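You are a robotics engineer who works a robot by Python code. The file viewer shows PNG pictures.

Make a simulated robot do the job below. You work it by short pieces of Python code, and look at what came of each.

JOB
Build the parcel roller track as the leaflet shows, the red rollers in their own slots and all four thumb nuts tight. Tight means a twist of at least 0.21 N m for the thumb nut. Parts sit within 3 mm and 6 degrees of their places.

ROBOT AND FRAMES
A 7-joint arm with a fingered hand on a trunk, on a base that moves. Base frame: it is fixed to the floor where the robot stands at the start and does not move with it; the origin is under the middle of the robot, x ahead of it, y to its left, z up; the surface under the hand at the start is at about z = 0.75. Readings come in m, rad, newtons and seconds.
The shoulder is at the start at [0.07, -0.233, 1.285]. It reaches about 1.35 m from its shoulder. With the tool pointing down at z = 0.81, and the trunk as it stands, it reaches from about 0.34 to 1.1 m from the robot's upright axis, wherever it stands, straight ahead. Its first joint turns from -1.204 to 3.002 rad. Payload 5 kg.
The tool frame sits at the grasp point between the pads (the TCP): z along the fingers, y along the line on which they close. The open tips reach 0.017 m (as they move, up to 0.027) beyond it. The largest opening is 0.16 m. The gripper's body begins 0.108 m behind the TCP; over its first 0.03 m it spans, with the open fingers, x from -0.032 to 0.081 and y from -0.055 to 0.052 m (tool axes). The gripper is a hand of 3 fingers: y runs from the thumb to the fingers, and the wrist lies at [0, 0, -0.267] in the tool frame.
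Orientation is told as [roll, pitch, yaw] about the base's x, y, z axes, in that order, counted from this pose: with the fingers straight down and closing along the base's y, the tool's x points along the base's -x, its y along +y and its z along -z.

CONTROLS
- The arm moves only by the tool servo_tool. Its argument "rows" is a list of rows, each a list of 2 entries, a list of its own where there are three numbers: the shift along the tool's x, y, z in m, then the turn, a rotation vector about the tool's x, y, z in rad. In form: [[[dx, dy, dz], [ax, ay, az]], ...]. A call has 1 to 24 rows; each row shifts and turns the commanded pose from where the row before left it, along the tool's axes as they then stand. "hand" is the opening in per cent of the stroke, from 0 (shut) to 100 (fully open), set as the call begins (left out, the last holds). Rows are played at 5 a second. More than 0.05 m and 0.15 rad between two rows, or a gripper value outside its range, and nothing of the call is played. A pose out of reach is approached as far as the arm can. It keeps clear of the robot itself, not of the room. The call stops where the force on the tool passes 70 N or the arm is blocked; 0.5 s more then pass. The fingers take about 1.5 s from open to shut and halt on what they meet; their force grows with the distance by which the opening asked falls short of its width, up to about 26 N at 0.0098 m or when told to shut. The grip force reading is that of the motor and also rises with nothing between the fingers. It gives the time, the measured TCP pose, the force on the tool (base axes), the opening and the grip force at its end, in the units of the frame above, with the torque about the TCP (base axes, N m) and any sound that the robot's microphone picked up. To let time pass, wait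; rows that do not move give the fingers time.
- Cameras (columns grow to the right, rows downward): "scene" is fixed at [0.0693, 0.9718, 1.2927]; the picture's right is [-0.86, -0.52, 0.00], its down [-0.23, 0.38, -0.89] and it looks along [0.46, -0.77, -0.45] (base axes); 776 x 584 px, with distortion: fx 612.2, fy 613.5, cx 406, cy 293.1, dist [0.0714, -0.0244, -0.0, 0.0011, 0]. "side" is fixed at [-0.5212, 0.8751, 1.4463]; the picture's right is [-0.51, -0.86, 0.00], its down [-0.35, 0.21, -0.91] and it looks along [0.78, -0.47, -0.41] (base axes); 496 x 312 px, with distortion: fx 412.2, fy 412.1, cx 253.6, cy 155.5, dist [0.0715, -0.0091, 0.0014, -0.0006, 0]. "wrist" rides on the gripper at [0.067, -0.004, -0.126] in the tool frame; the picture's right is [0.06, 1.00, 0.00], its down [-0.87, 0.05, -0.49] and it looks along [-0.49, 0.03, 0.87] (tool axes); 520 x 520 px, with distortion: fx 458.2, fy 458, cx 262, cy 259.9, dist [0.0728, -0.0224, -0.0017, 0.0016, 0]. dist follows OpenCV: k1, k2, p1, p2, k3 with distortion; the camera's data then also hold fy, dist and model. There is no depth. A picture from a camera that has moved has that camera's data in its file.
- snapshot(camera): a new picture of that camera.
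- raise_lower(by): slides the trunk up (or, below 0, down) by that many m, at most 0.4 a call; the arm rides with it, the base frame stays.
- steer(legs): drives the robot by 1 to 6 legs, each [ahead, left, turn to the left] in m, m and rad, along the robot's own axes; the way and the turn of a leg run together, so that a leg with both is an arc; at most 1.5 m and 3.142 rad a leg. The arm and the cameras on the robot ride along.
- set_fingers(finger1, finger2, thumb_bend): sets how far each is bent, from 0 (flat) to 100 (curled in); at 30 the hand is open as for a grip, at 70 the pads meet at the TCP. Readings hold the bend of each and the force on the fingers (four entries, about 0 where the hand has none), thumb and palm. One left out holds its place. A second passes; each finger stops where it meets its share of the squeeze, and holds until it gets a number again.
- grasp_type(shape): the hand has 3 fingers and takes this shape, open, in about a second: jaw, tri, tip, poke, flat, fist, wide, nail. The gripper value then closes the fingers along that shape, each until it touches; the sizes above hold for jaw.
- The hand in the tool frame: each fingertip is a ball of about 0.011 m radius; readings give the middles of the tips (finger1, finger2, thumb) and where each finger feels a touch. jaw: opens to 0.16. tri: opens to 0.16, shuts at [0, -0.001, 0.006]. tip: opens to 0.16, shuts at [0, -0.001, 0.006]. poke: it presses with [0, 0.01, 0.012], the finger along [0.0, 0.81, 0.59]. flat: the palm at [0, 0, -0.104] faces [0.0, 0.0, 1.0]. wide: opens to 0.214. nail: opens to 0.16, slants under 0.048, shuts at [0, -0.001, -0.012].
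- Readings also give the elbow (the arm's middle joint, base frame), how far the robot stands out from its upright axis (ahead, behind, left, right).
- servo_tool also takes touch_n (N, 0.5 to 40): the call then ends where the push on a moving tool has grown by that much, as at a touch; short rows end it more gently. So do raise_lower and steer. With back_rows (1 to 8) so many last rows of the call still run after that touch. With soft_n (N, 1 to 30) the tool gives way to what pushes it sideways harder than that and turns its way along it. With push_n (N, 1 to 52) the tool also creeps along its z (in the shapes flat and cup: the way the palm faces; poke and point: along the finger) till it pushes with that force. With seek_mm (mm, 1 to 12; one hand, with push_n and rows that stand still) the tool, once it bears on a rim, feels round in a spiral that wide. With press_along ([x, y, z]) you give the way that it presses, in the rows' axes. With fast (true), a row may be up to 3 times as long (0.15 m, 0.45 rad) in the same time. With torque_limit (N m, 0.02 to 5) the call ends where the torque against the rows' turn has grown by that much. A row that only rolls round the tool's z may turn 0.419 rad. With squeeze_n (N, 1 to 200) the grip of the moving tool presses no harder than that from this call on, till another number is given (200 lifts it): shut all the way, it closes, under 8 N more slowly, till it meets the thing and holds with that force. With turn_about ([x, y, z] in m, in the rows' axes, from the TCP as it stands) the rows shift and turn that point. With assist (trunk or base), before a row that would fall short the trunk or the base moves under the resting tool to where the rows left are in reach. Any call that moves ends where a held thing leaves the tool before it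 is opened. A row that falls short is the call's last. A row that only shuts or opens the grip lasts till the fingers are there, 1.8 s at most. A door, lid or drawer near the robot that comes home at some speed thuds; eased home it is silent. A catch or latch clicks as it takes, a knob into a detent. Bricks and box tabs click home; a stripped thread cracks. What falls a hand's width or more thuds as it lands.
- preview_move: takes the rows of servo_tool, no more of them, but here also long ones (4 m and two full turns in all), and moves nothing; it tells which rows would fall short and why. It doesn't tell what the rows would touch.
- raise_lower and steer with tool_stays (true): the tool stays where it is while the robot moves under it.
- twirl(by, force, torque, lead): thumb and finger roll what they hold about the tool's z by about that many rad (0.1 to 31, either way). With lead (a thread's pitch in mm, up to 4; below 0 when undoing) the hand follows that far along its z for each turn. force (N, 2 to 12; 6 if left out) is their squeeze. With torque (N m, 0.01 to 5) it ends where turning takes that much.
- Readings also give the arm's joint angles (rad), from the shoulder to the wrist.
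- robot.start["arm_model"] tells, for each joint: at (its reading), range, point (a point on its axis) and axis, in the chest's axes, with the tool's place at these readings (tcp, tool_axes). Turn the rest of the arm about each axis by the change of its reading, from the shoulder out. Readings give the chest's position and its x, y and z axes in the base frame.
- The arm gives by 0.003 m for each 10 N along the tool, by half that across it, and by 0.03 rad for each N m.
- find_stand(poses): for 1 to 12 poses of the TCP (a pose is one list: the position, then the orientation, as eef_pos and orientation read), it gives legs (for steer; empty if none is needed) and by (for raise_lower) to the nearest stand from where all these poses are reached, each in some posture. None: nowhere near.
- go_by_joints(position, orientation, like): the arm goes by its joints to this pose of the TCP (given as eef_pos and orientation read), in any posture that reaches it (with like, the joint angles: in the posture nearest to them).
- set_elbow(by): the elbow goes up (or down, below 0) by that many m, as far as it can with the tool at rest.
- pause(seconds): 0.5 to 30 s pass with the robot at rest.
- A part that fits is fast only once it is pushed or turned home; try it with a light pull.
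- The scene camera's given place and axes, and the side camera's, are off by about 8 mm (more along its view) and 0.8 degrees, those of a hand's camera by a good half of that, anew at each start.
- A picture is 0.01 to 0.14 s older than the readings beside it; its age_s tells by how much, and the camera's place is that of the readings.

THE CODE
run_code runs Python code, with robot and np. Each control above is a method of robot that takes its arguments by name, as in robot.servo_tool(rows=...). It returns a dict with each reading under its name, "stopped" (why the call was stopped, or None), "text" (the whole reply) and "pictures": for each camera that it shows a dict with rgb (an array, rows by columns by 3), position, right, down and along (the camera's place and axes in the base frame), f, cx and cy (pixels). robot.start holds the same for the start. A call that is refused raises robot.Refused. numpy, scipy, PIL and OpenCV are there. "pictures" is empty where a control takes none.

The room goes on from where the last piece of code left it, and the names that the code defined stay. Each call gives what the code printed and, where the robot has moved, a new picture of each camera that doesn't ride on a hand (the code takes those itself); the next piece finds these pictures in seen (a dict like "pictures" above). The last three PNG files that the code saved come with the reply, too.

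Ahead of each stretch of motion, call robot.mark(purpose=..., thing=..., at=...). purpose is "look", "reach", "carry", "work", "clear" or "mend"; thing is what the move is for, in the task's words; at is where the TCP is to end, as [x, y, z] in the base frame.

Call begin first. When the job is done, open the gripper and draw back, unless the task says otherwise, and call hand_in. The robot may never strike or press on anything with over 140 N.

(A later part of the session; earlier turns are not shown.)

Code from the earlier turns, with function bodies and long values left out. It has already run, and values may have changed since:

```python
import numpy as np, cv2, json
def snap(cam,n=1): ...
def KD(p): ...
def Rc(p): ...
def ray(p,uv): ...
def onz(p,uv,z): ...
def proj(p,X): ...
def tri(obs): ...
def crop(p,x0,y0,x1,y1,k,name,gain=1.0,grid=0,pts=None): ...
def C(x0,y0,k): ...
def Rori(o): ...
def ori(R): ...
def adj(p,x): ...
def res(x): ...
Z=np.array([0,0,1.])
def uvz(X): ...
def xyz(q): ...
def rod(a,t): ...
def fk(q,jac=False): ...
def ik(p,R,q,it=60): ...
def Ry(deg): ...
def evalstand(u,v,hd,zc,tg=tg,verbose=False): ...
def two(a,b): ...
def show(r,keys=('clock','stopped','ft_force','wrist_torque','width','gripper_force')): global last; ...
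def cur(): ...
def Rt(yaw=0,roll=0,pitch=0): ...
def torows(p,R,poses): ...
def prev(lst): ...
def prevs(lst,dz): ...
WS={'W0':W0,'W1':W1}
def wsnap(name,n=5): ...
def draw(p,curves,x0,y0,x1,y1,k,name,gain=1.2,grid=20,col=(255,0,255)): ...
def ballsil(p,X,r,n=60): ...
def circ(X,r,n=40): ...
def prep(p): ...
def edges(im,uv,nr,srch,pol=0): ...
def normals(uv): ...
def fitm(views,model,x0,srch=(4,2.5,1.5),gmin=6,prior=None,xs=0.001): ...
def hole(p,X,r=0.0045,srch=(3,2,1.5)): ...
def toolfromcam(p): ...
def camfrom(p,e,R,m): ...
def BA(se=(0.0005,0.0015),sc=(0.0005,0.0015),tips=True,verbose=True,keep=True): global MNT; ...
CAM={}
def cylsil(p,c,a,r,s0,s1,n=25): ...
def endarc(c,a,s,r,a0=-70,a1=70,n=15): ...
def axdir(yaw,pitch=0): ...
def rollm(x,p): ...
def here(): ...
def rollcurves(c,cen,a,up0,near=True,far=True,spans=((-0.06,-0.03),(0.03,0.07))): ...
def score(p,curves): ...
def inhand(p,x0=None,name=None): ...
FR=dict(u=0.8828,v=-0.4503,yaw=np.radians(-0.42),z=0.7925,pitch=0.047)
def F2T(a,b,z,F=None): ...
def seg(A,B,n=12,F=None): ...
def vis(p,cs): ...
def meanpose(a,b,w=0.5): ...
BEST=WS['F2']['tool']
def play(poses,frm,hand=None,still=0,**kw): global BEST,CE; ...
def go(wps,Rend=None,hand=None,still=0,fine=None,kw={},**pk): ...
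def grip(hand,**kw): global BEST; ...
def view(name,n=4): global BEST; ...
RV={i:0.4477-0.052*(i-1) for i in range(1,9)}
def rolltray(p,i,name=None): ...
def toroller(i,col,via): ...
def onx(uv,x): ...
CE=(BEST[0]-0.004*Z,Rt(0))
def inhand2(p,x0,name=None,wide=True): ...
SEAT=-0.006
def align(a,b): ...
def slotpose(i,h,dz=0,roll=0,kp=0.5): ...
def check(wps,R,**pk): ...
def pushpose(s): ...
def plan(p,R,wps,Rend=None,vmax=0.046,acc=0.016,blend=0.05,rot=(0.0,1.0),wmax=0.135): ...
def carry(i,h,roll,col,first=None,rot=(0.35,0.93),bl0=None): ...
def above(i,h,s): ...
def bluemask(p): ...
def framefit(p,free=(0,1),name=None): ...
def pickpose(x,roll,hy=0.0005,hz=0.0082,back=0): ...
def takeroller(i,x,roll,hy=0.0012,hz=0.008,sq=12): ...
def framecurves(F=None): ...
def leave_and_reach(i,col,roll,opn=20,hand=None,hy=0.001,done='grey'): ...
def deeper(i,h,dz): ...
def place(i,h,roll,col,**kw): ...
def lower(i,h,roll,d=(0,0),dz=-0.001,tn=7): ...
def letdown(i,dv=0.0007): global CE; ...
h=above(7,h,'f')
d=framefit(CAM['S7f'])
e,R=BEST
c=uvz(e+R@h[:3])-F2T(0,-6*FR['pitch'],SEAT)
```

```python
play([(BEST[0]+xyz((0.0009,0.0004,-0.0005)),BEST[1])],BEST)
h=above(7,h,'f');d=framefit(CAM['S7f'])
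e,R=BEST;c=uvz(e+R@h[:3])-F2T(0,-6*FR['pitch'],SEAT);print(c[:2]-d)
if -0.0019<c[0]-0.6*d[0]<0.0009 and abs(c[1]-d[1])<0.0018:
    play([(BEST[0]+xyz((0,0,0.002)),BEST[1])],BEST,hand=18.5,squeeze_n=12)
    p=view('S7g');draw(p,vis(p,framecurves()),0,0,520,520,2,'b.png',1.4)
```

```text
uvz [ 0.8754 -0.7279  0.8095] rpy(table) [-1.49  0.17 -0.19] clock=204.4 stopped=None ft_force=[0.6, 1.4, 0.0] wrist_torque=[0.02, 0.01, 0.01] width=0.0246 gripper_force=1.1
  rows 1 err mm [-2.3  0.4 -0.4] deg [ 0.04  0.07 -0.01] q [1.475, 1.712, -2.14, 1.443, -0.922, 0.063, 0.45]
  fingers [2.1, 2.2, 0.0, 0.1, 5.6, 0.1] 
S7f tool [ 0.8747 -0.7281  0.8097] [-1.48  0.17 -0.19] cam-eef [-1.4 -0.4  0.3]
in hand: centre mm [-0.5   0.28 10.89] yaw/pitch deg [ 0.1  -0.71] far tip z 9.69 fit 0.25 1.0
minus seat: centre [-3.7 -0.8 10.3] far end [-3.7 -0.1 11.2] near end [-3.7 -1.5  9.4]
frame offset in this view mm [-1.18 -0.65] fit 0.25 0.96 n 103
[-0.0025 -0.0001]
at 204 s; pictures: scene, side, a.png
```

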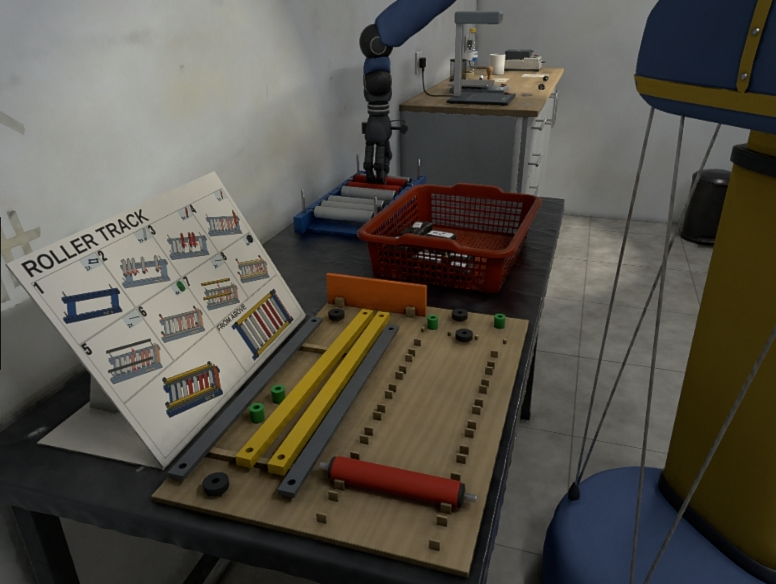

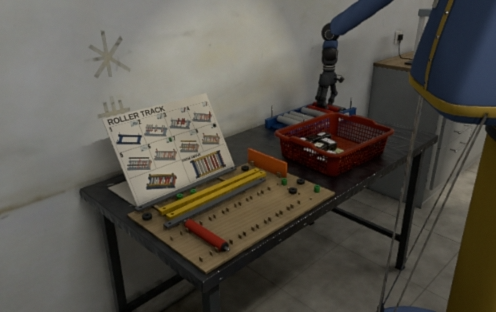

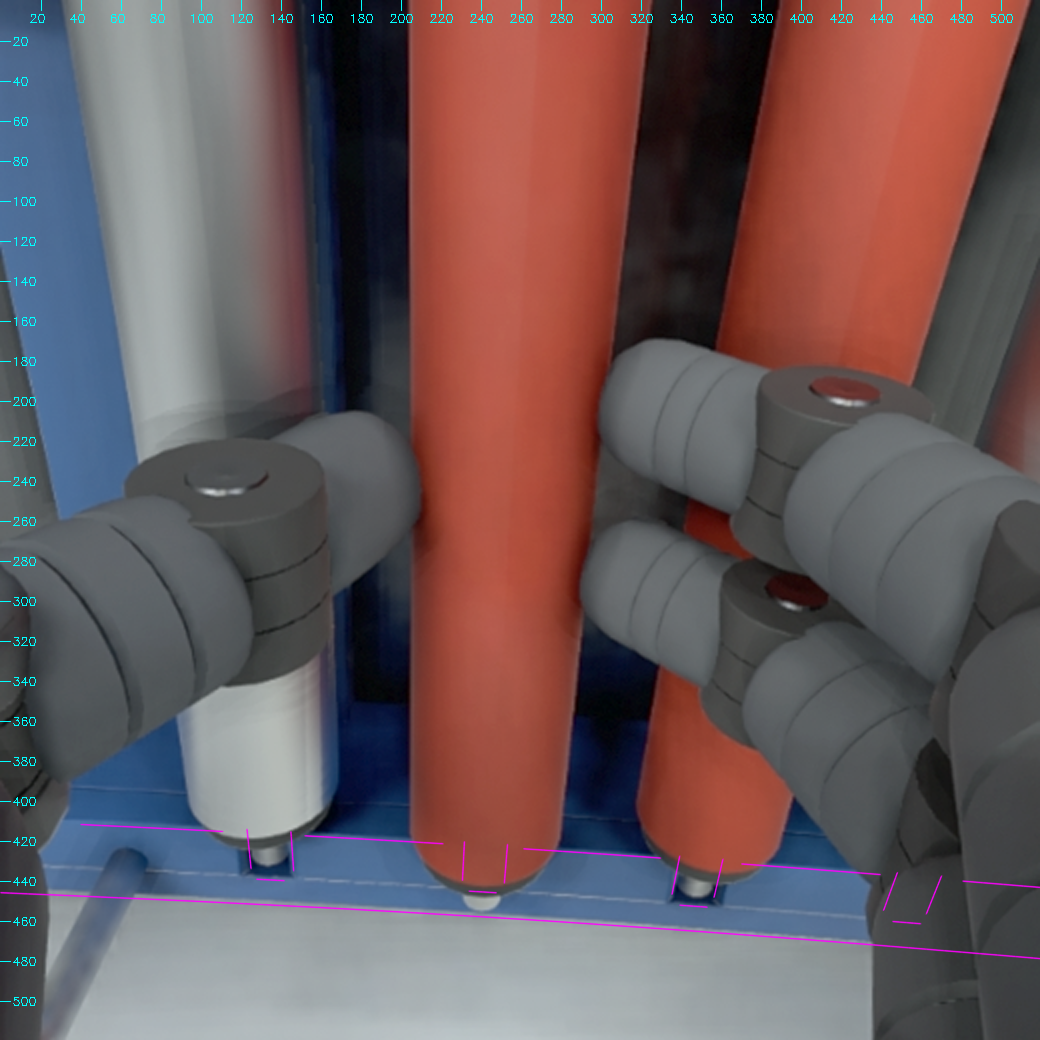

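```python
play([(BEST[0]+xyz((0.0004,0,0.002)),BEST[1]),(BEST[0]+xyz((0.0011,0.0001,0.002)),BEST[1])],BEST,hand=0,squeeze_n=8)
h=above(7,h,'f');d=framefit(CAM['S7f'])
e,R=BEST;c=uvz(e+R@h[:3])-F2T(0,-6*FR['pitch'],SEAT);print(c[:2]-d)
if -0.0017<c[0]-d[0]<0.0007 and abs(c[1]-d[1])<0.0016:
    play([(BEST[0]+xyz((0,0,0.002)),BEST[1])],BEST,hand=18.5,squeeze_n=12)
    p=view('S7g');draw(p,vis(p,framecurves()),0,0,520,520,2,'b.png',1.4)
```

```text
uvz [ 0.8791 -0.7292  0.812 ] rpy(table) [-1.49  0.17 -0.19] clock=205.4 stopped=None ft_force=[0.2, -0.3, -3.2] wrist_torque=[0.04, 0.01, -0.03] width=0.0239 gripper_force=7.7
  rows 2 err mm [ 3.3 -1.3  0.3] deg [-0.01 -0.   -0.  ] q [1.475, 1.712, -2.136, 1.442, -0.927, 0.065, 0.449]
  fingers [3.1, 3.2, 0.1, 0.0, 6.3, 0.0] 
S7f tool [ 0.8785 -0.7291  0.8117] [-1.54  0.13 -0.22] cam-eef [-1.1  0.3 -0.7]
in hand: centre mm [-0.5  -0.33 10.84] yaw/pitch deg [-0.3  -0.53] far tip z 9.94 fit 0.24 0.98
minus seat: centre [ 0.1 -2.4 12.3] far end [ 0.1 -2.5 13. ] near end [ 0.1 -2.4 11.6]
frame offset in this view mm [ 1.97 -0.04] fit 0.16 0.99 n 89
[-0.0019 -0.0024]
at 205 s; pictures: scene, side, a.png
```

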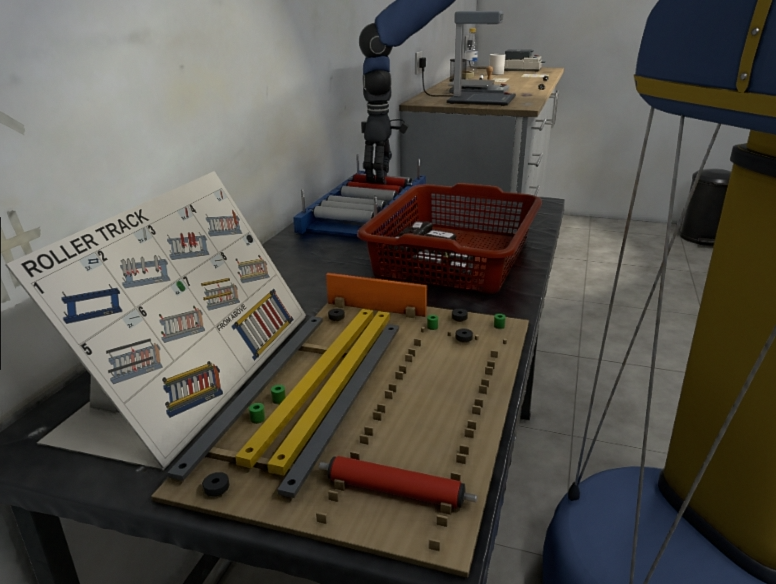

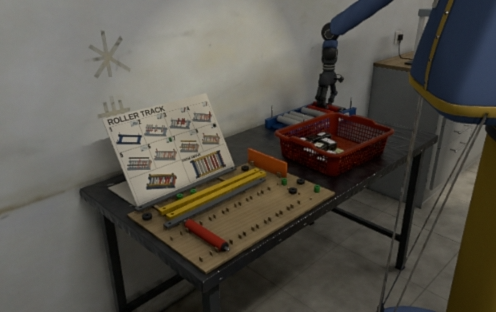

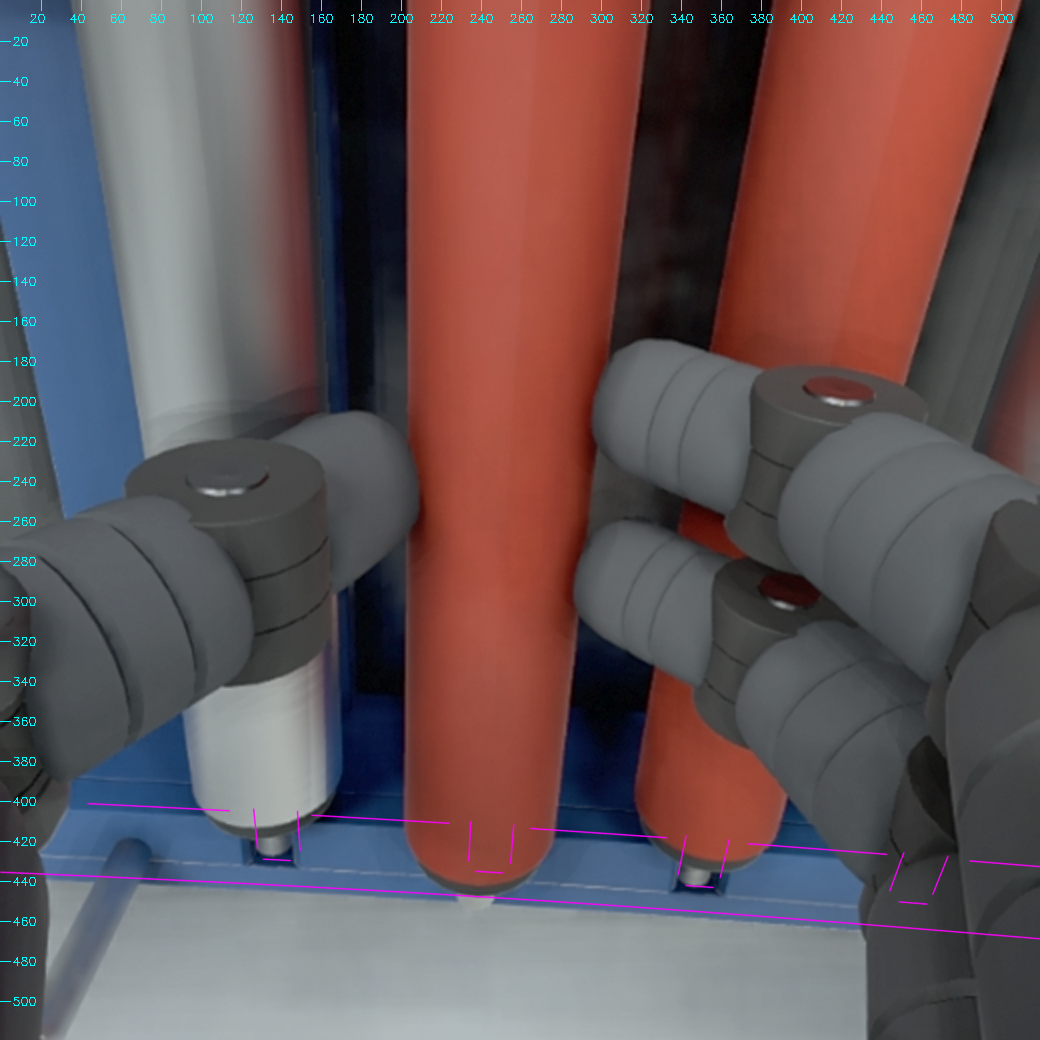

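```python
def nudge(dp,**kw): return play([(BEST[0]+xyz(dp),BEST[1])],BEST,**kw)
nudge((0.0013,0.0021,-0.001))
h=above(7,h,'f');d=framefit(CAM['S7f'])
e,R=BEST;c=uvz(e+R@h[:3])-F2T(0,-6*FR['pitch'],SEAT);print(c[:2]-d)
if -0.0018<c[0]-d[0]<0.0007 and abs(c[1]-d[1])<0.0016:
    nudge((0,0,0.002),hand=18.5,squeeze_n=12)
    p=view('S7g');draw(p,vis(p,framecurves()),0,0,520,520,2,'b.png',1.4)
```

```text
uvz [ 0.8791 -0.7247  0.8112] rpy(table) [-1.38  0.06 -0.25] clock=206.1 stopped=None ft_force=[-0.3, -0.5, -1.1] wrist_torque=[0.03, 0.03, 0.0] width=0.0238 gripper_force=8.4
  rows 1 err mm [-0.7  2.3  0.5] deg [ 0.17 -0.07 -0.02] q [1.473, 1.709, -2.136, 1.44, -0.925, 0.066, 0.45]
  fingers [4.5, 4.1, 0.1, 0.0, 6.7, 0.1] 
S7f tool [ 0.8792 -0.7253  0.8111] [-1.42  0.1  -0.25] cam-eef [ 0.2 -1.1 -0.2]
in hand: centre mm [-0.5  -0.64 10.95] yaw/pitch deg [-0.23 -0.8 ] far tip z 9.59 fit 0.24 0.99
minus seat: centre [ 0.8  1.1 11.7] far end [ 0.8  1.2 12.9] near end [ 0.8  1.1 10.4]
frame offset in this view mm [1.02 1.08] fit 0.26 0.99 n 91
[-0.0002  0.    ]
uvz [ 0.8791 -0.7262  0.8119] rpy(table) [-1.38  0.06 -0.25] clock=206.8 stopped=None ft_force=[0.2, -0.9, 0.0] wrist_torque=[0.04, 0.01, 0.02] width=0.027 gripper_force=0.0
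  rows 1 err mm [-0.1 -1.  -1.2] deg [ 0.05 -0.04 -0.  ] q [1.475, 1.712, -2.131, 1.442, -0.93, 0.063, 0.449]
  fingers [0.2, 0.0, 0.1, 0.1, 0.0, 0.0] 
S7g tool [ 0.8789 -0.7258  0.8124] [-1.4   0.08 -0.22] cam-eef [-0.4  0.8  0.9]
at 207 s; pictures: scene, side, a.png, b.png
```

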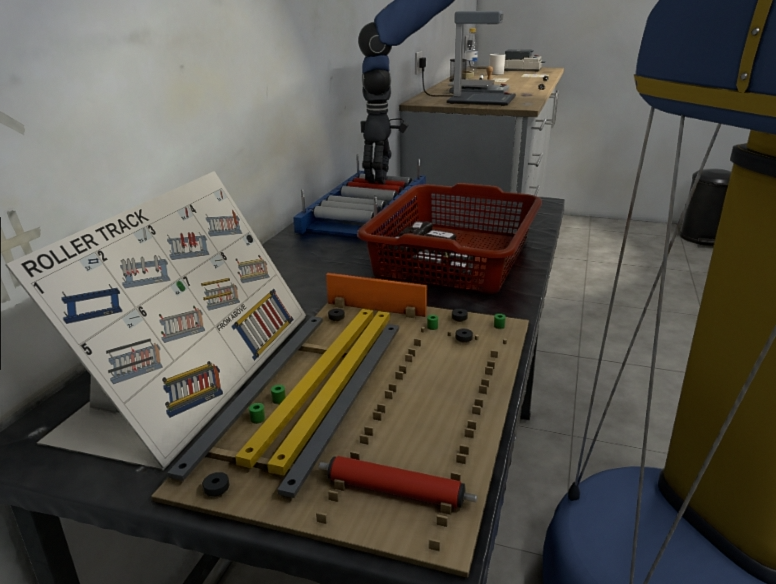

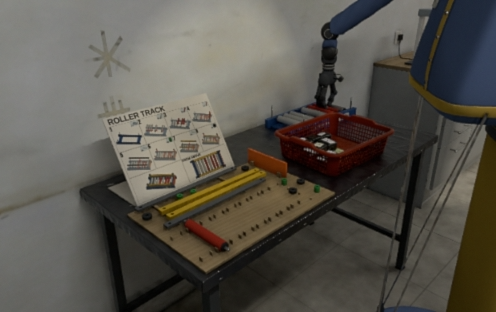

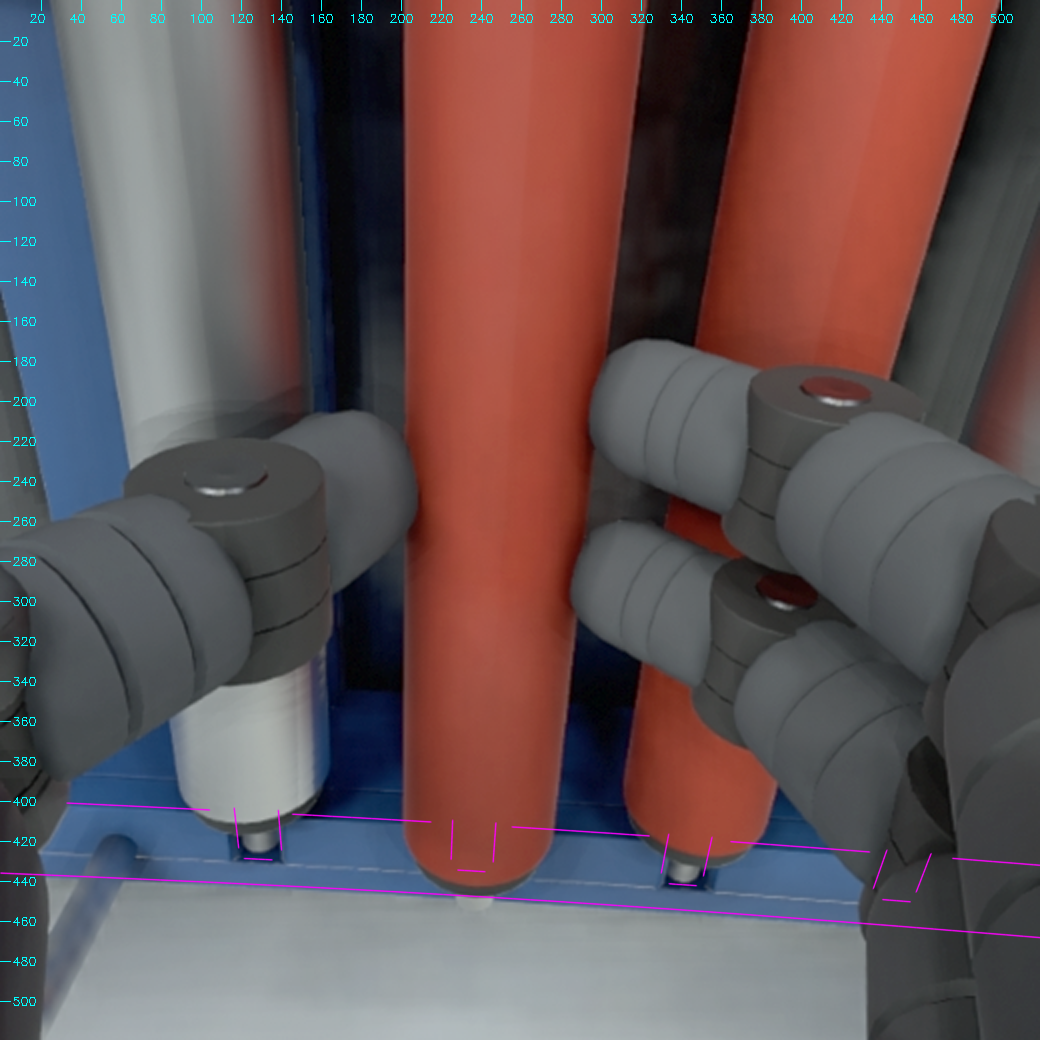

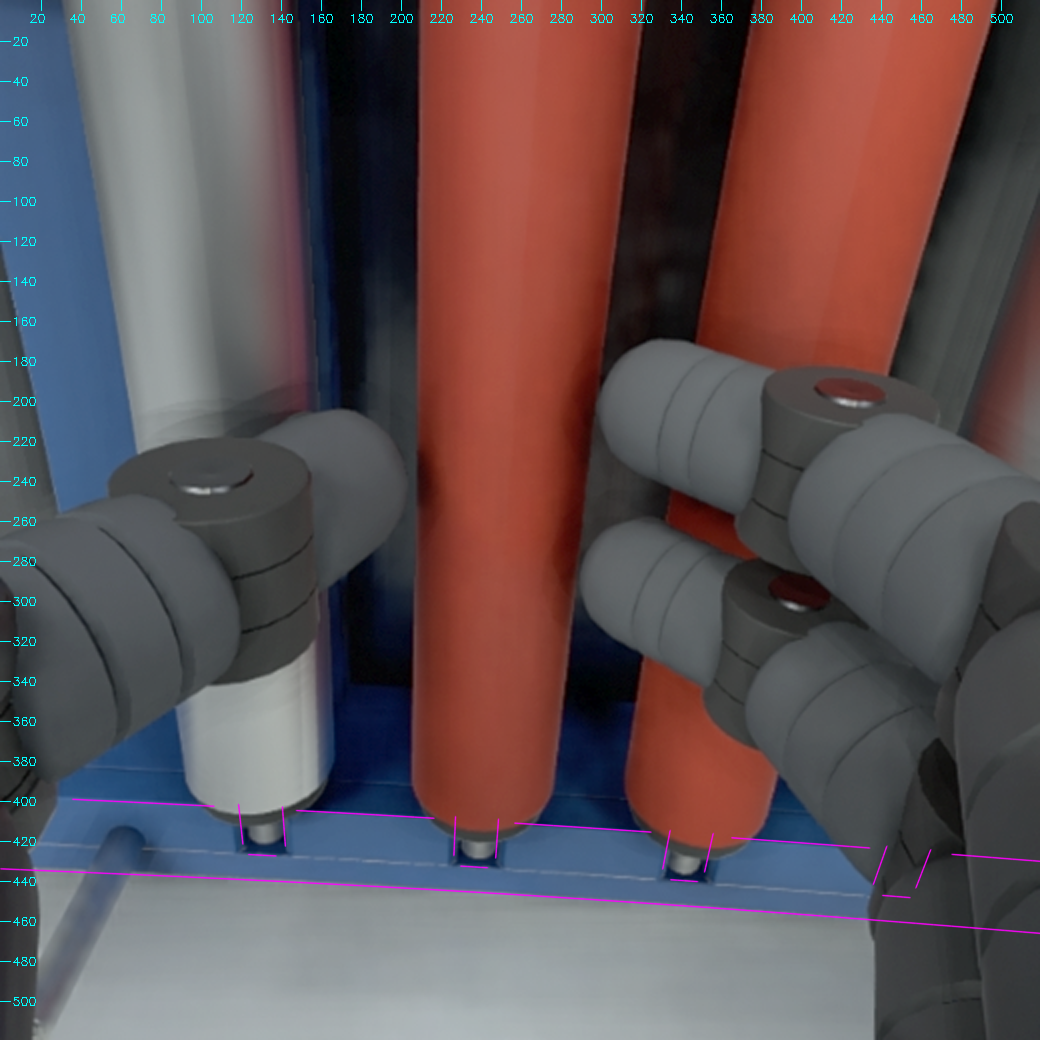

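```python
def seated(p,i,spans=((-0.065,-0.025),)):
    c0_=F2T(0,-(i-1)*FR['pitch'],SEAT)
    def m(x,p): return rollcurves(p,xyz([c0_[0],x[0],x[1]]),axdir(x[2]*10,x[3]*10),Z,near=False,spans=spans)
    x,e,fr=fitm(p,m,[c0_[1],c0_[2],FR['yaw']/10,0],(4,3,2,1.5),gmin=3);print('slot',i,'dv,dz mm',np.round((x[:2]-c0_[1:])*1000,1),'yaw,pitch',np.degrees(x[2:]*10).round(2),round(e,2))
seated(CAM['S7g'],7,((-0.065,-0.025),(0.03,0.07)));seated(CAM['S7g'],6);seated(CAM['S7g'],8)
x=leave_and_reach(2,'red',-1.5,opn=None,hand=22,hy=-0.0005,done='red')
if x is not None and not last['stopped'] and abs(x[1]-RV[2])<0.003: h=takeroller(2,x,-1.5,hy=-0.0005,hz=0.0102)
```

```text
slot 7 dv,dz mm [1.  1.6] yaw,pitch [-0.68 -0.12] 0.25
slot 6 dv,dz mm [-0.2  1.9] yaw,pitch [-0.43 -0.1 ] 0.14
slot 8 dv,dz mm [-0.2 -0.2] yaw,pitch [-0.46  0.58] 0.19
preview: every row is in reach
uvz [0.4809 0.3968 0.8153] rpy(table) [-1.38  0.11 -0.25] clock=215.5 stopped=None ft_force=[0.6, -0.6, -0.5] wrist_torque=[0.03, -0.01, 0.02] width=0.0366 gripper_force=0.0
  rows 31 err mm [ 1.9 -0.4  5.6] deg [ 0.13  0.11 -0.25] q [1.44, -0.003, -1.993, 1.33, -1.154, -0.023, 2.049]
  fingers [0.0, 0.0, 0.0, 0.1, 0.1, 0.0] 
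R2a tool [0.4815 0.397  0.8153] [-1.42  0.1  -0.19] cam-eef [1.3 0.4 0. ]
roller 2 u,v [0.4786 0.3947] yaw -0.08 fit 0.3 0.97
uvz [0.479  0.3957 0.7804] rpy(table) [-1.49  0.17 -0.19] clock=216.8 stopped=None ft_force=[-0.9, 0.8, -0.1] wrist_torque=[0.02, -0.01, 0.03] width=0.0366 gripper_force=0.0
  rows 5 err mm [ 0.2  0.3 -3.3] deg [ 0.01  0.17 -0.11] q [1.395, -0.016, -2.009, 1.29, -1.129, -0.045, 2.026]
  fingers [0.0, 0.0, 0.0, 0.0, 0.0, 0.1] 
uvz [0.4789 0.3956 0.7802] rpy(table) [-1.49  0.06 -0.13] clock=217.9 stopped=None ft_force=[0.0, 1.2, 0.5] wrist_torque=[0.01, 0.05, 0.01] width=0.0273 gripper_force=11.7
  fingers [5.2, 5.0, 0.0, 0.1, 9.8, 0.0] 
  tips [[0.0149, 0.023, 0.0062], [-0.0152, 0.0223, 0.0068], [-0.0001, -0.0234, 0.0036]]
R2b tool [0.4784 0.3958 0.7801] [-1.45  0.07 -0.15] cam-eef [-1.   0.4 -0.3]
expected [-0.4 -0.9  6.6] [[0.0147, 0.0143, 0.0062], [-0.0148, 0.0149, 0.0061], [0.0, -0.015, 0.0038]]
in hand: centre mm [-0.38 -0.25  6.12] yaw/pitch deg [ 0.1  -0.95] far tip z 4.51 fit 0.16 1.0
at 218 s; pictures: scene, side, b.png, a.png
```

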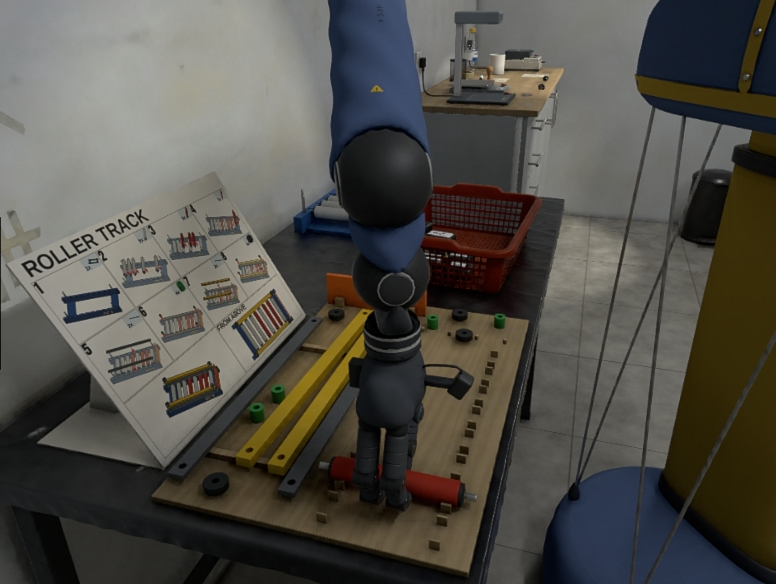

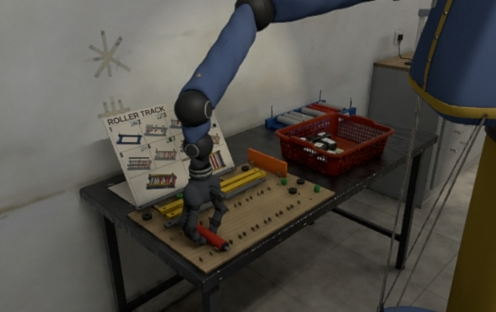

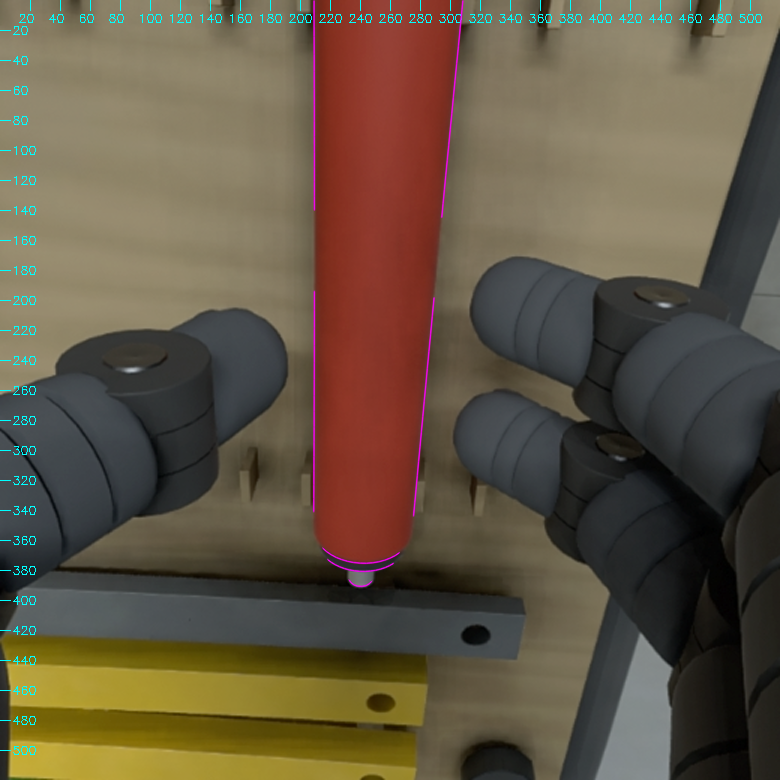

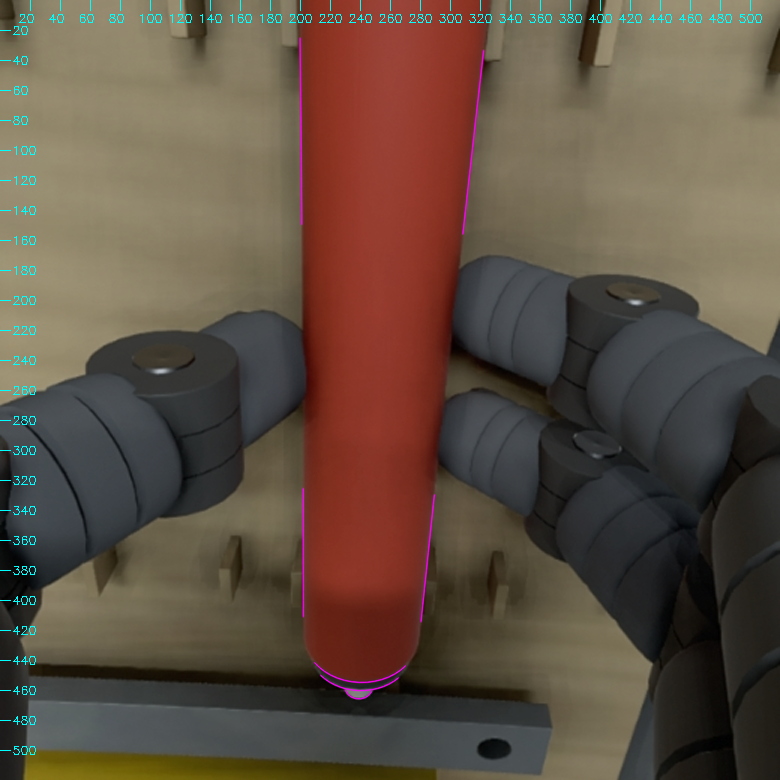

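```python
grip(20)
nudge((0,0,0.0047));grip(0,squeeze_n=12)
p=view('R2c');e,R=BEST;h=np.r_[R.T@(xyz((0.4788,0.395,0.7735))-e),0,0];print(h[:3]*1000);h[0]=0.5*(h[0]-0.0002)
h=inhand2(WS['R2c'],h,'a.png')
```

```text
uvz [0.4791 0.3957 0.7804] rpy(table) [-1.49  0.06 -0.13] clock=218.9 stopped=None ft_force=[0.3, -0.3, 0.0] wrist_torque=[0.02, 0.02, 0.01] width=0.0304 gripper_force=0.0
  fingers [0.0, 0.1, 0.1, 0.0, 0.1, 0.0] 
  tips [[0.0152, 0.0251, 0.0063], [-0.0153, 0.0246, 0.0058], [-0.0005, -0.0271, 0.0042]]
uvz [0.4786 0.3958 0.7843] rpy(table) [-1.49  0.06 -0.13] clock=219.5 stopped=None ft_force=[-0.4, -0.5, -0.4] wrist_torque=[0.0, 0.04, -0.04] width=0.0298 gripper_force=0.1
  rows 1 err mm [-0.5  0.1 -0.8] deg [0. 0. 0.] q [1.4, -0.014, -2.005, 1.293, -1.133, -0.044, 2.026]
  fingers [0.0, 0.0, 0.0, 0.0, 0.1, 0.0] 
uvz [0.4785 0.3955 0.784 ] rpy(table) [-1.49  0.06 -0.19] clock=220.6 stopped=None ft_force=[-0.1, -1.2, 0.4] wrist_torque=[0.0, 0.03, 0.01] width=0.0245 gripper_force=11.9
  fingers [5.6, 5.0, 0.0, 0.0, 11.3, 0.1] 
  tips [[0.0151, 0.0226, 0.0061], [-0.0151, 0.0227, 0.0061], [0.0001, -0.024, 0.0053]]
R2c tool [0.4779 0.3951 0.784 ] [-1.43  0.09 -0.22] cam-eef [-1.1 -0.8 -0.1]
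[-0.892   0.1228 10.4523]
in hand: centre mm [-0.55 -0.27 10.48] yaw/pitch deg [ 0.12 -0.53] far tip z 9.58 fit 0.27 1.0
at 221 s; pictures: scene, side, a.png
```

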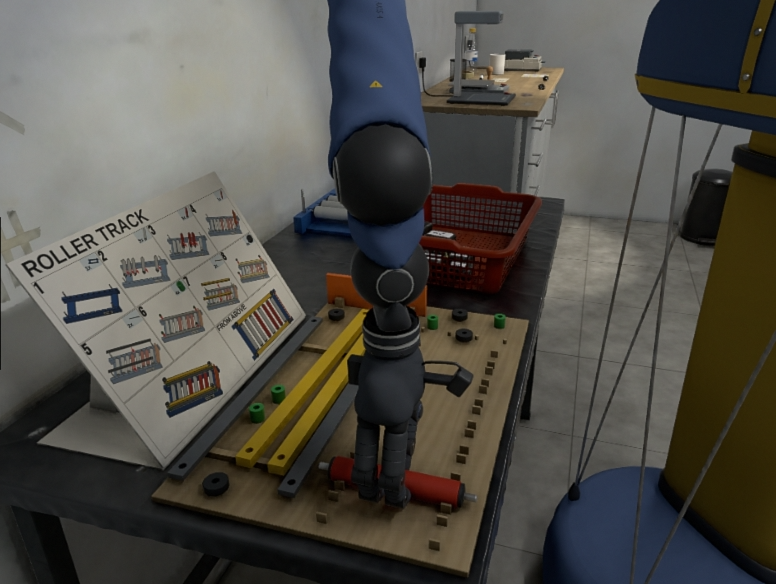

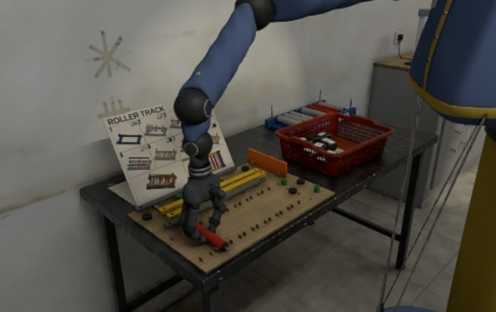

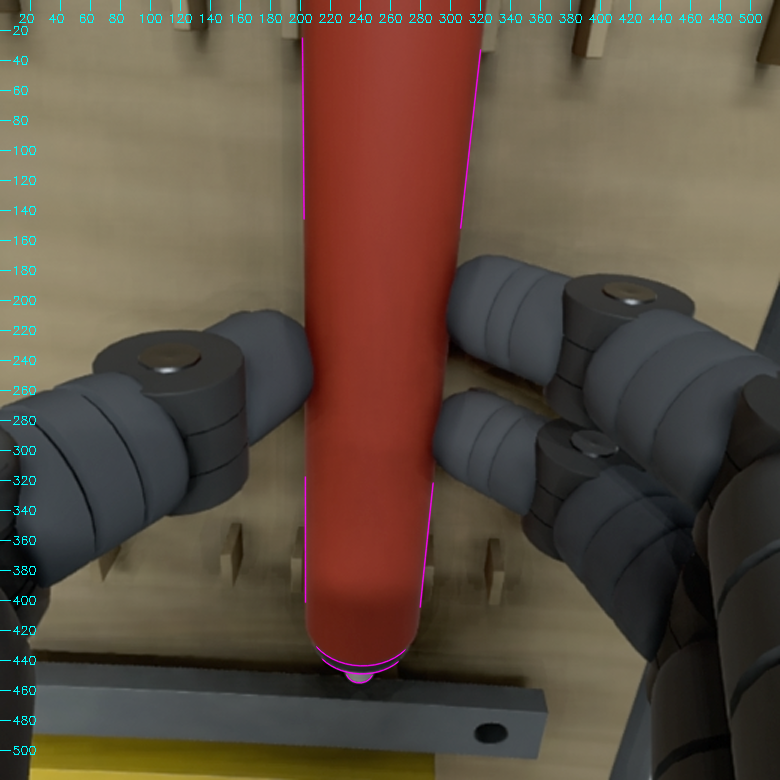

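```python
import inspect
print(h, FR)
print(uvz(cur()[0]))
```

```text
[-0.0005 -0.0003  0.0105  0.0002 -0.0009] {'u': 0.8812, 'v': -0.4513, 'yaw': np.float64(-0.008377580409572781), 'z': 0.7945, 'pitch': 0.046, 'wi': 0.085, 'wo': 0.107, 'wb': 0.099, 'e': 0.0693, 'sw': 0.0063}
[0.4785 0.3955 0.784 ]
at 221 s; pictures: none, as the robot has not moved
```

```python
h=carry(4,h,-1.5,'red')
if 'S4a' in CAM:
    d=framefit(CAM['S4a'])
```

```text
preview: every row is in reach
uvz [ 0.8838 -0.5895  0.8191] rpy(table) [-1.72  0.11 -0.36] clock=228.1 stopped=None ft_force=[0.2, -0.4, -3.1] wrist_torque=[0.03, 0.01, 0.0] width=0.0243 gripper_force=11.9
  rows 30 err mm [ 4.2 -0.8  0.1] deg [-0.22 -0.15  0.25] q [1.585, 1.621, -2.175, 1.597, -0.997, -0.045, 0.667]
  fingers [5.4, 5.3, 0.1, 0.0, 10.3, 0.1] 
S4a tool [ 0.8828 -0.5896  0.8193] [-1.74  0.15 -0.39] cam-eef [-1.9 -0.1  0.3]
in hand: centre mm [-0.55  0.17 10.28] yaw/pitch deg [0.39 0.01] far tip z 10.3 fit 0.22 1.0
minus seat: centre [ 3.3 -0.4 20.5] far end [ 3.3  0.4 20.2] near end [ 3.3 -1.2 20.8]
frame offset in this view mm [-1.27 -0.69] fit 0.34 0.96 n 103
at 228 s; pictures: scene, side, a.png
```

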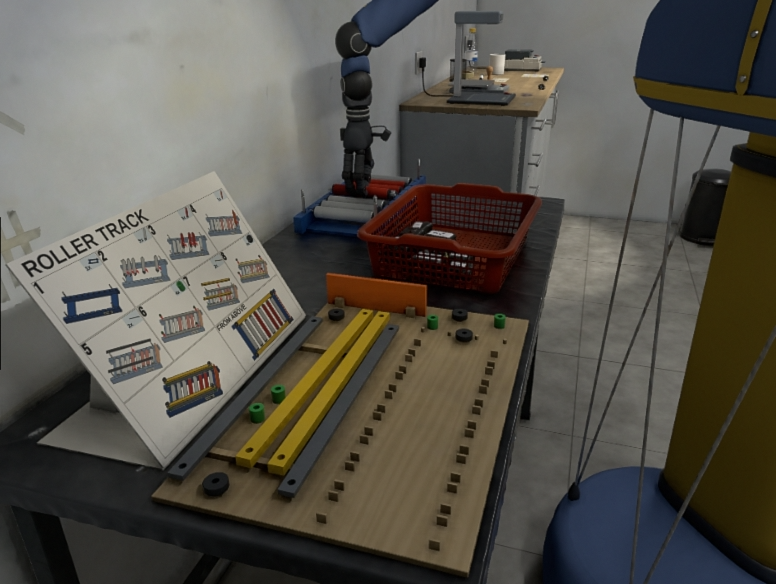

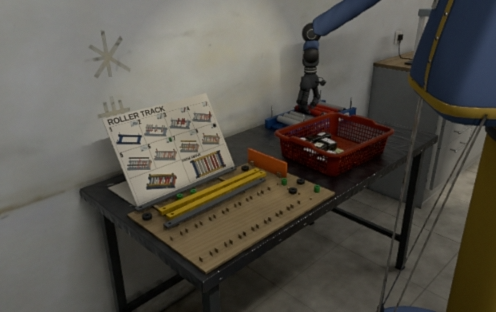

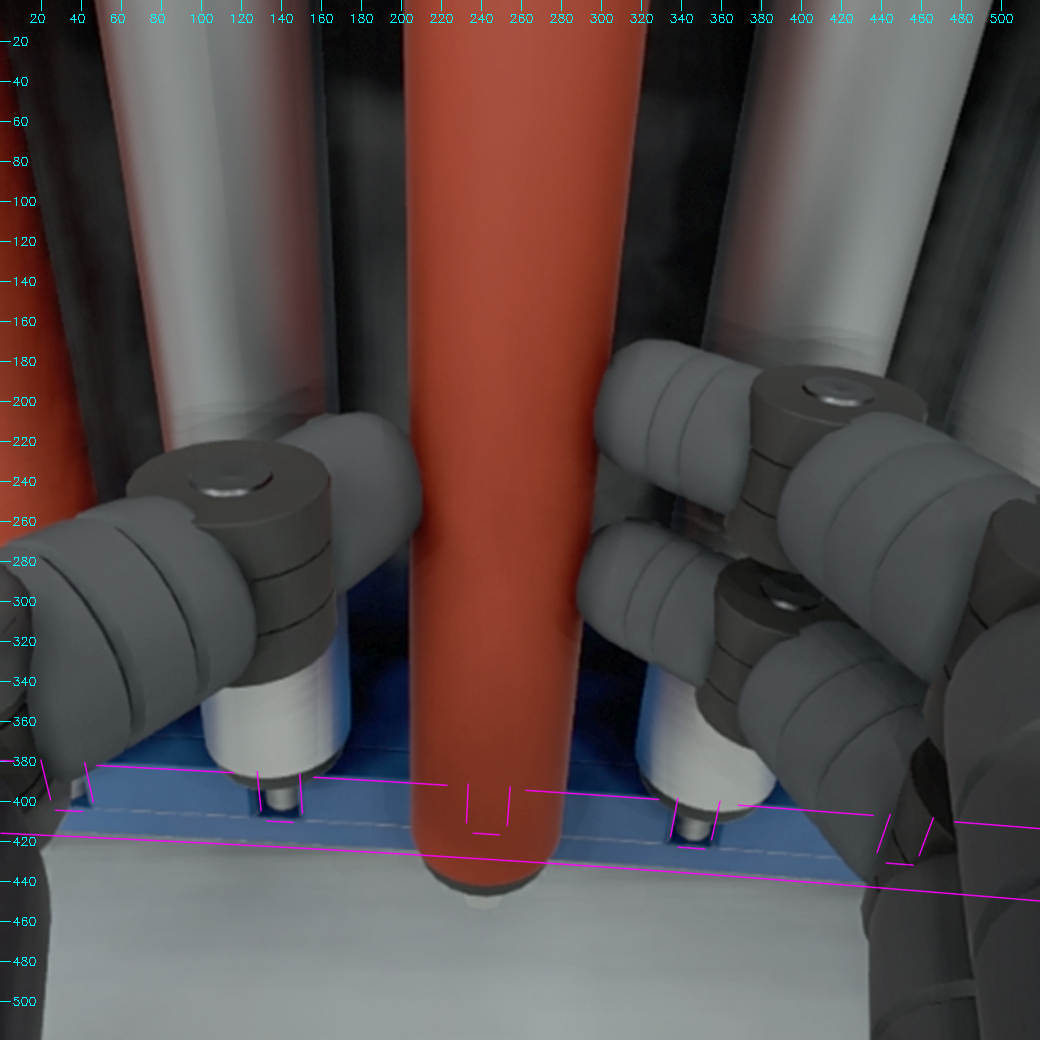

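```python
nudge((-0.005,0.0,-0.0082))
h=above(4,h,'f');d=framefit(CAM['S4f'])
e,R=BEST;c=uvz(e+R@h[:3])-F2T(0,-3*FR['pitch'],SEAT);print('c-d',np.round(1000*(c[:2]-d),2),c[2])
```

```text
uvz [ 0.8763 -0.5883  0.8111] rpy(table) [-1.78  0.11 -0.48] clock=228.7 stopped=None ft_force=[0.4, 0.8, -1.4] wrist_torque=[0.01, 0.01, 0.02] width=0.0243 gripper_force=11.7
  rows 1 err mm [-1.5  1.2  0. ] deg [-0.04 -0.04 -0.09] q [1.569, 1.618, -2.183, 1.606, -0.976, -0.051, 0.677]
  fingers [5.6, 5.5, 0.0, 0.1, 10.5, 0.0] 
S4f tool [ 0.8771 -0.5879  0.8113] [-1.73  0.05 -0.4 ] cam-eef [1.5 0.9 0.5]
in hand: centre mm [-0.55  0.12 10.24] yaw/pitch deg [0.38 0.05] far tip z 10.33 fit 0.24 1.0
minus seat: centre [-2.4  1.2 12.6] far end [-2.4  2.  12.4] near end [-2.4  0.5 12.8]
frame offset in this view mm [ 0.52 -0.87] fit 0.48 0.99 n 104
c-d [-2.94  2.1 ] 0.012587759708025947
at 229 s; pictures: scene, side, a.png
```

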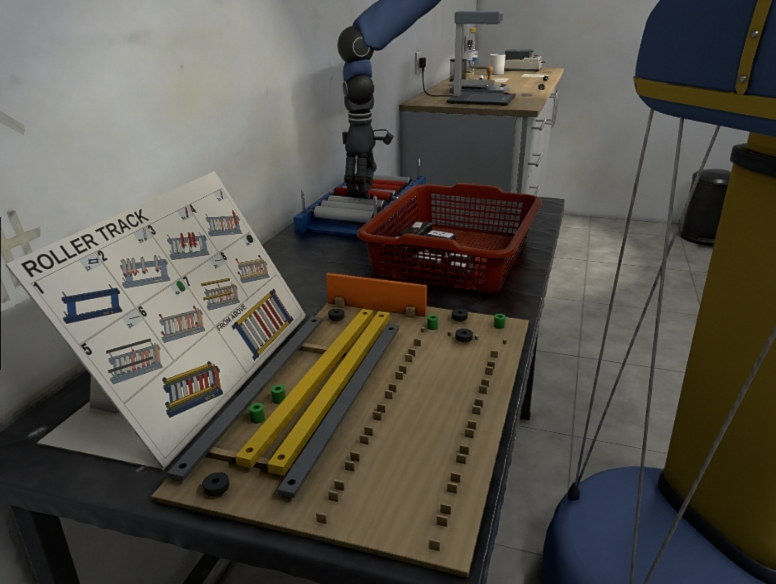

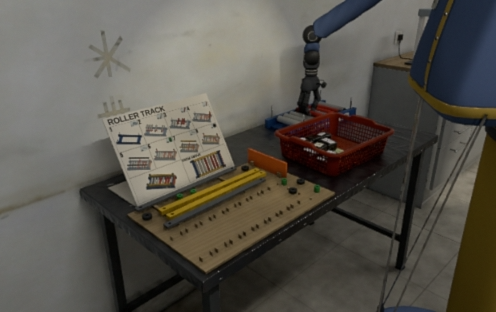

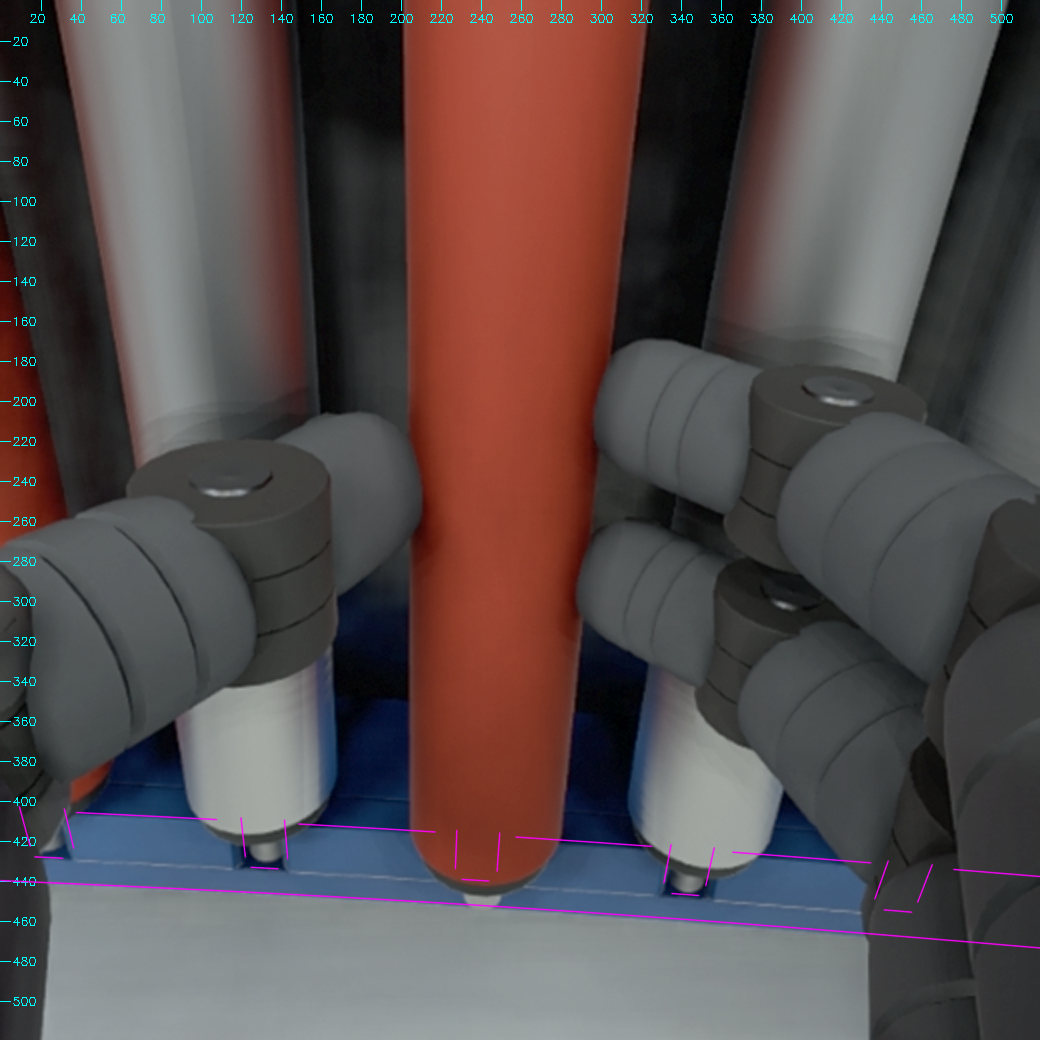

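```python
nudge((0.0023,-0.0018,0.0004))
h=above(4,h,'g');d=framefit(CAM['S4g'])
e,R=BEST;c=uvz(e+R@h[:3])-F2T(0,-3*FR['pitch'],SEAT);print('c-d',np.round(1000*(c[:2]-d),2),c[2])
```

```text
uvz [ 0.8797 -0.5885  0.8111] rpy(table) [-1.66  0.23 -0.31] clock=229.3 stopped=None ft_force=[0.1, -0.4, -1.8] wrist_torque=[0.05, -0.01, -0.02] width=0.0243 gripper_force=11.6
  rows 1 err mm [ 0.3  1.2 -0.6] deg [0.07 0.18 0.1 ] q [1.567, 1.616, -2.183, 1.599, -0.974, -0.045, 0.674]
  fingers [5.5, 5.4, 0.0, 0.0, 10.5, 0.1] 
S4g tool [ 0.8802 -0.5884  0.811 ] [-1.68  0.18 -0.37] cam-eef [ 1.   0.2 -0.1]
in hand: centre mm [-0.55  0.15 10.27] yaw/pitch deg [0.4  0.05] far tip z 10.36 fit 0.18 1.0
minus seat: centre [ 0.7  0.8 12.3] far end [ 0.7  1.6 11.9] near end [ 0.7 -0.1 12.7]
frame offset in this view mm [1.   0.06] fit 0.32 1.0 n 97
c-d [-0.31  0.7 ] 0.012267607034246564
at 229 s; pictures: scene, side, a.png
```

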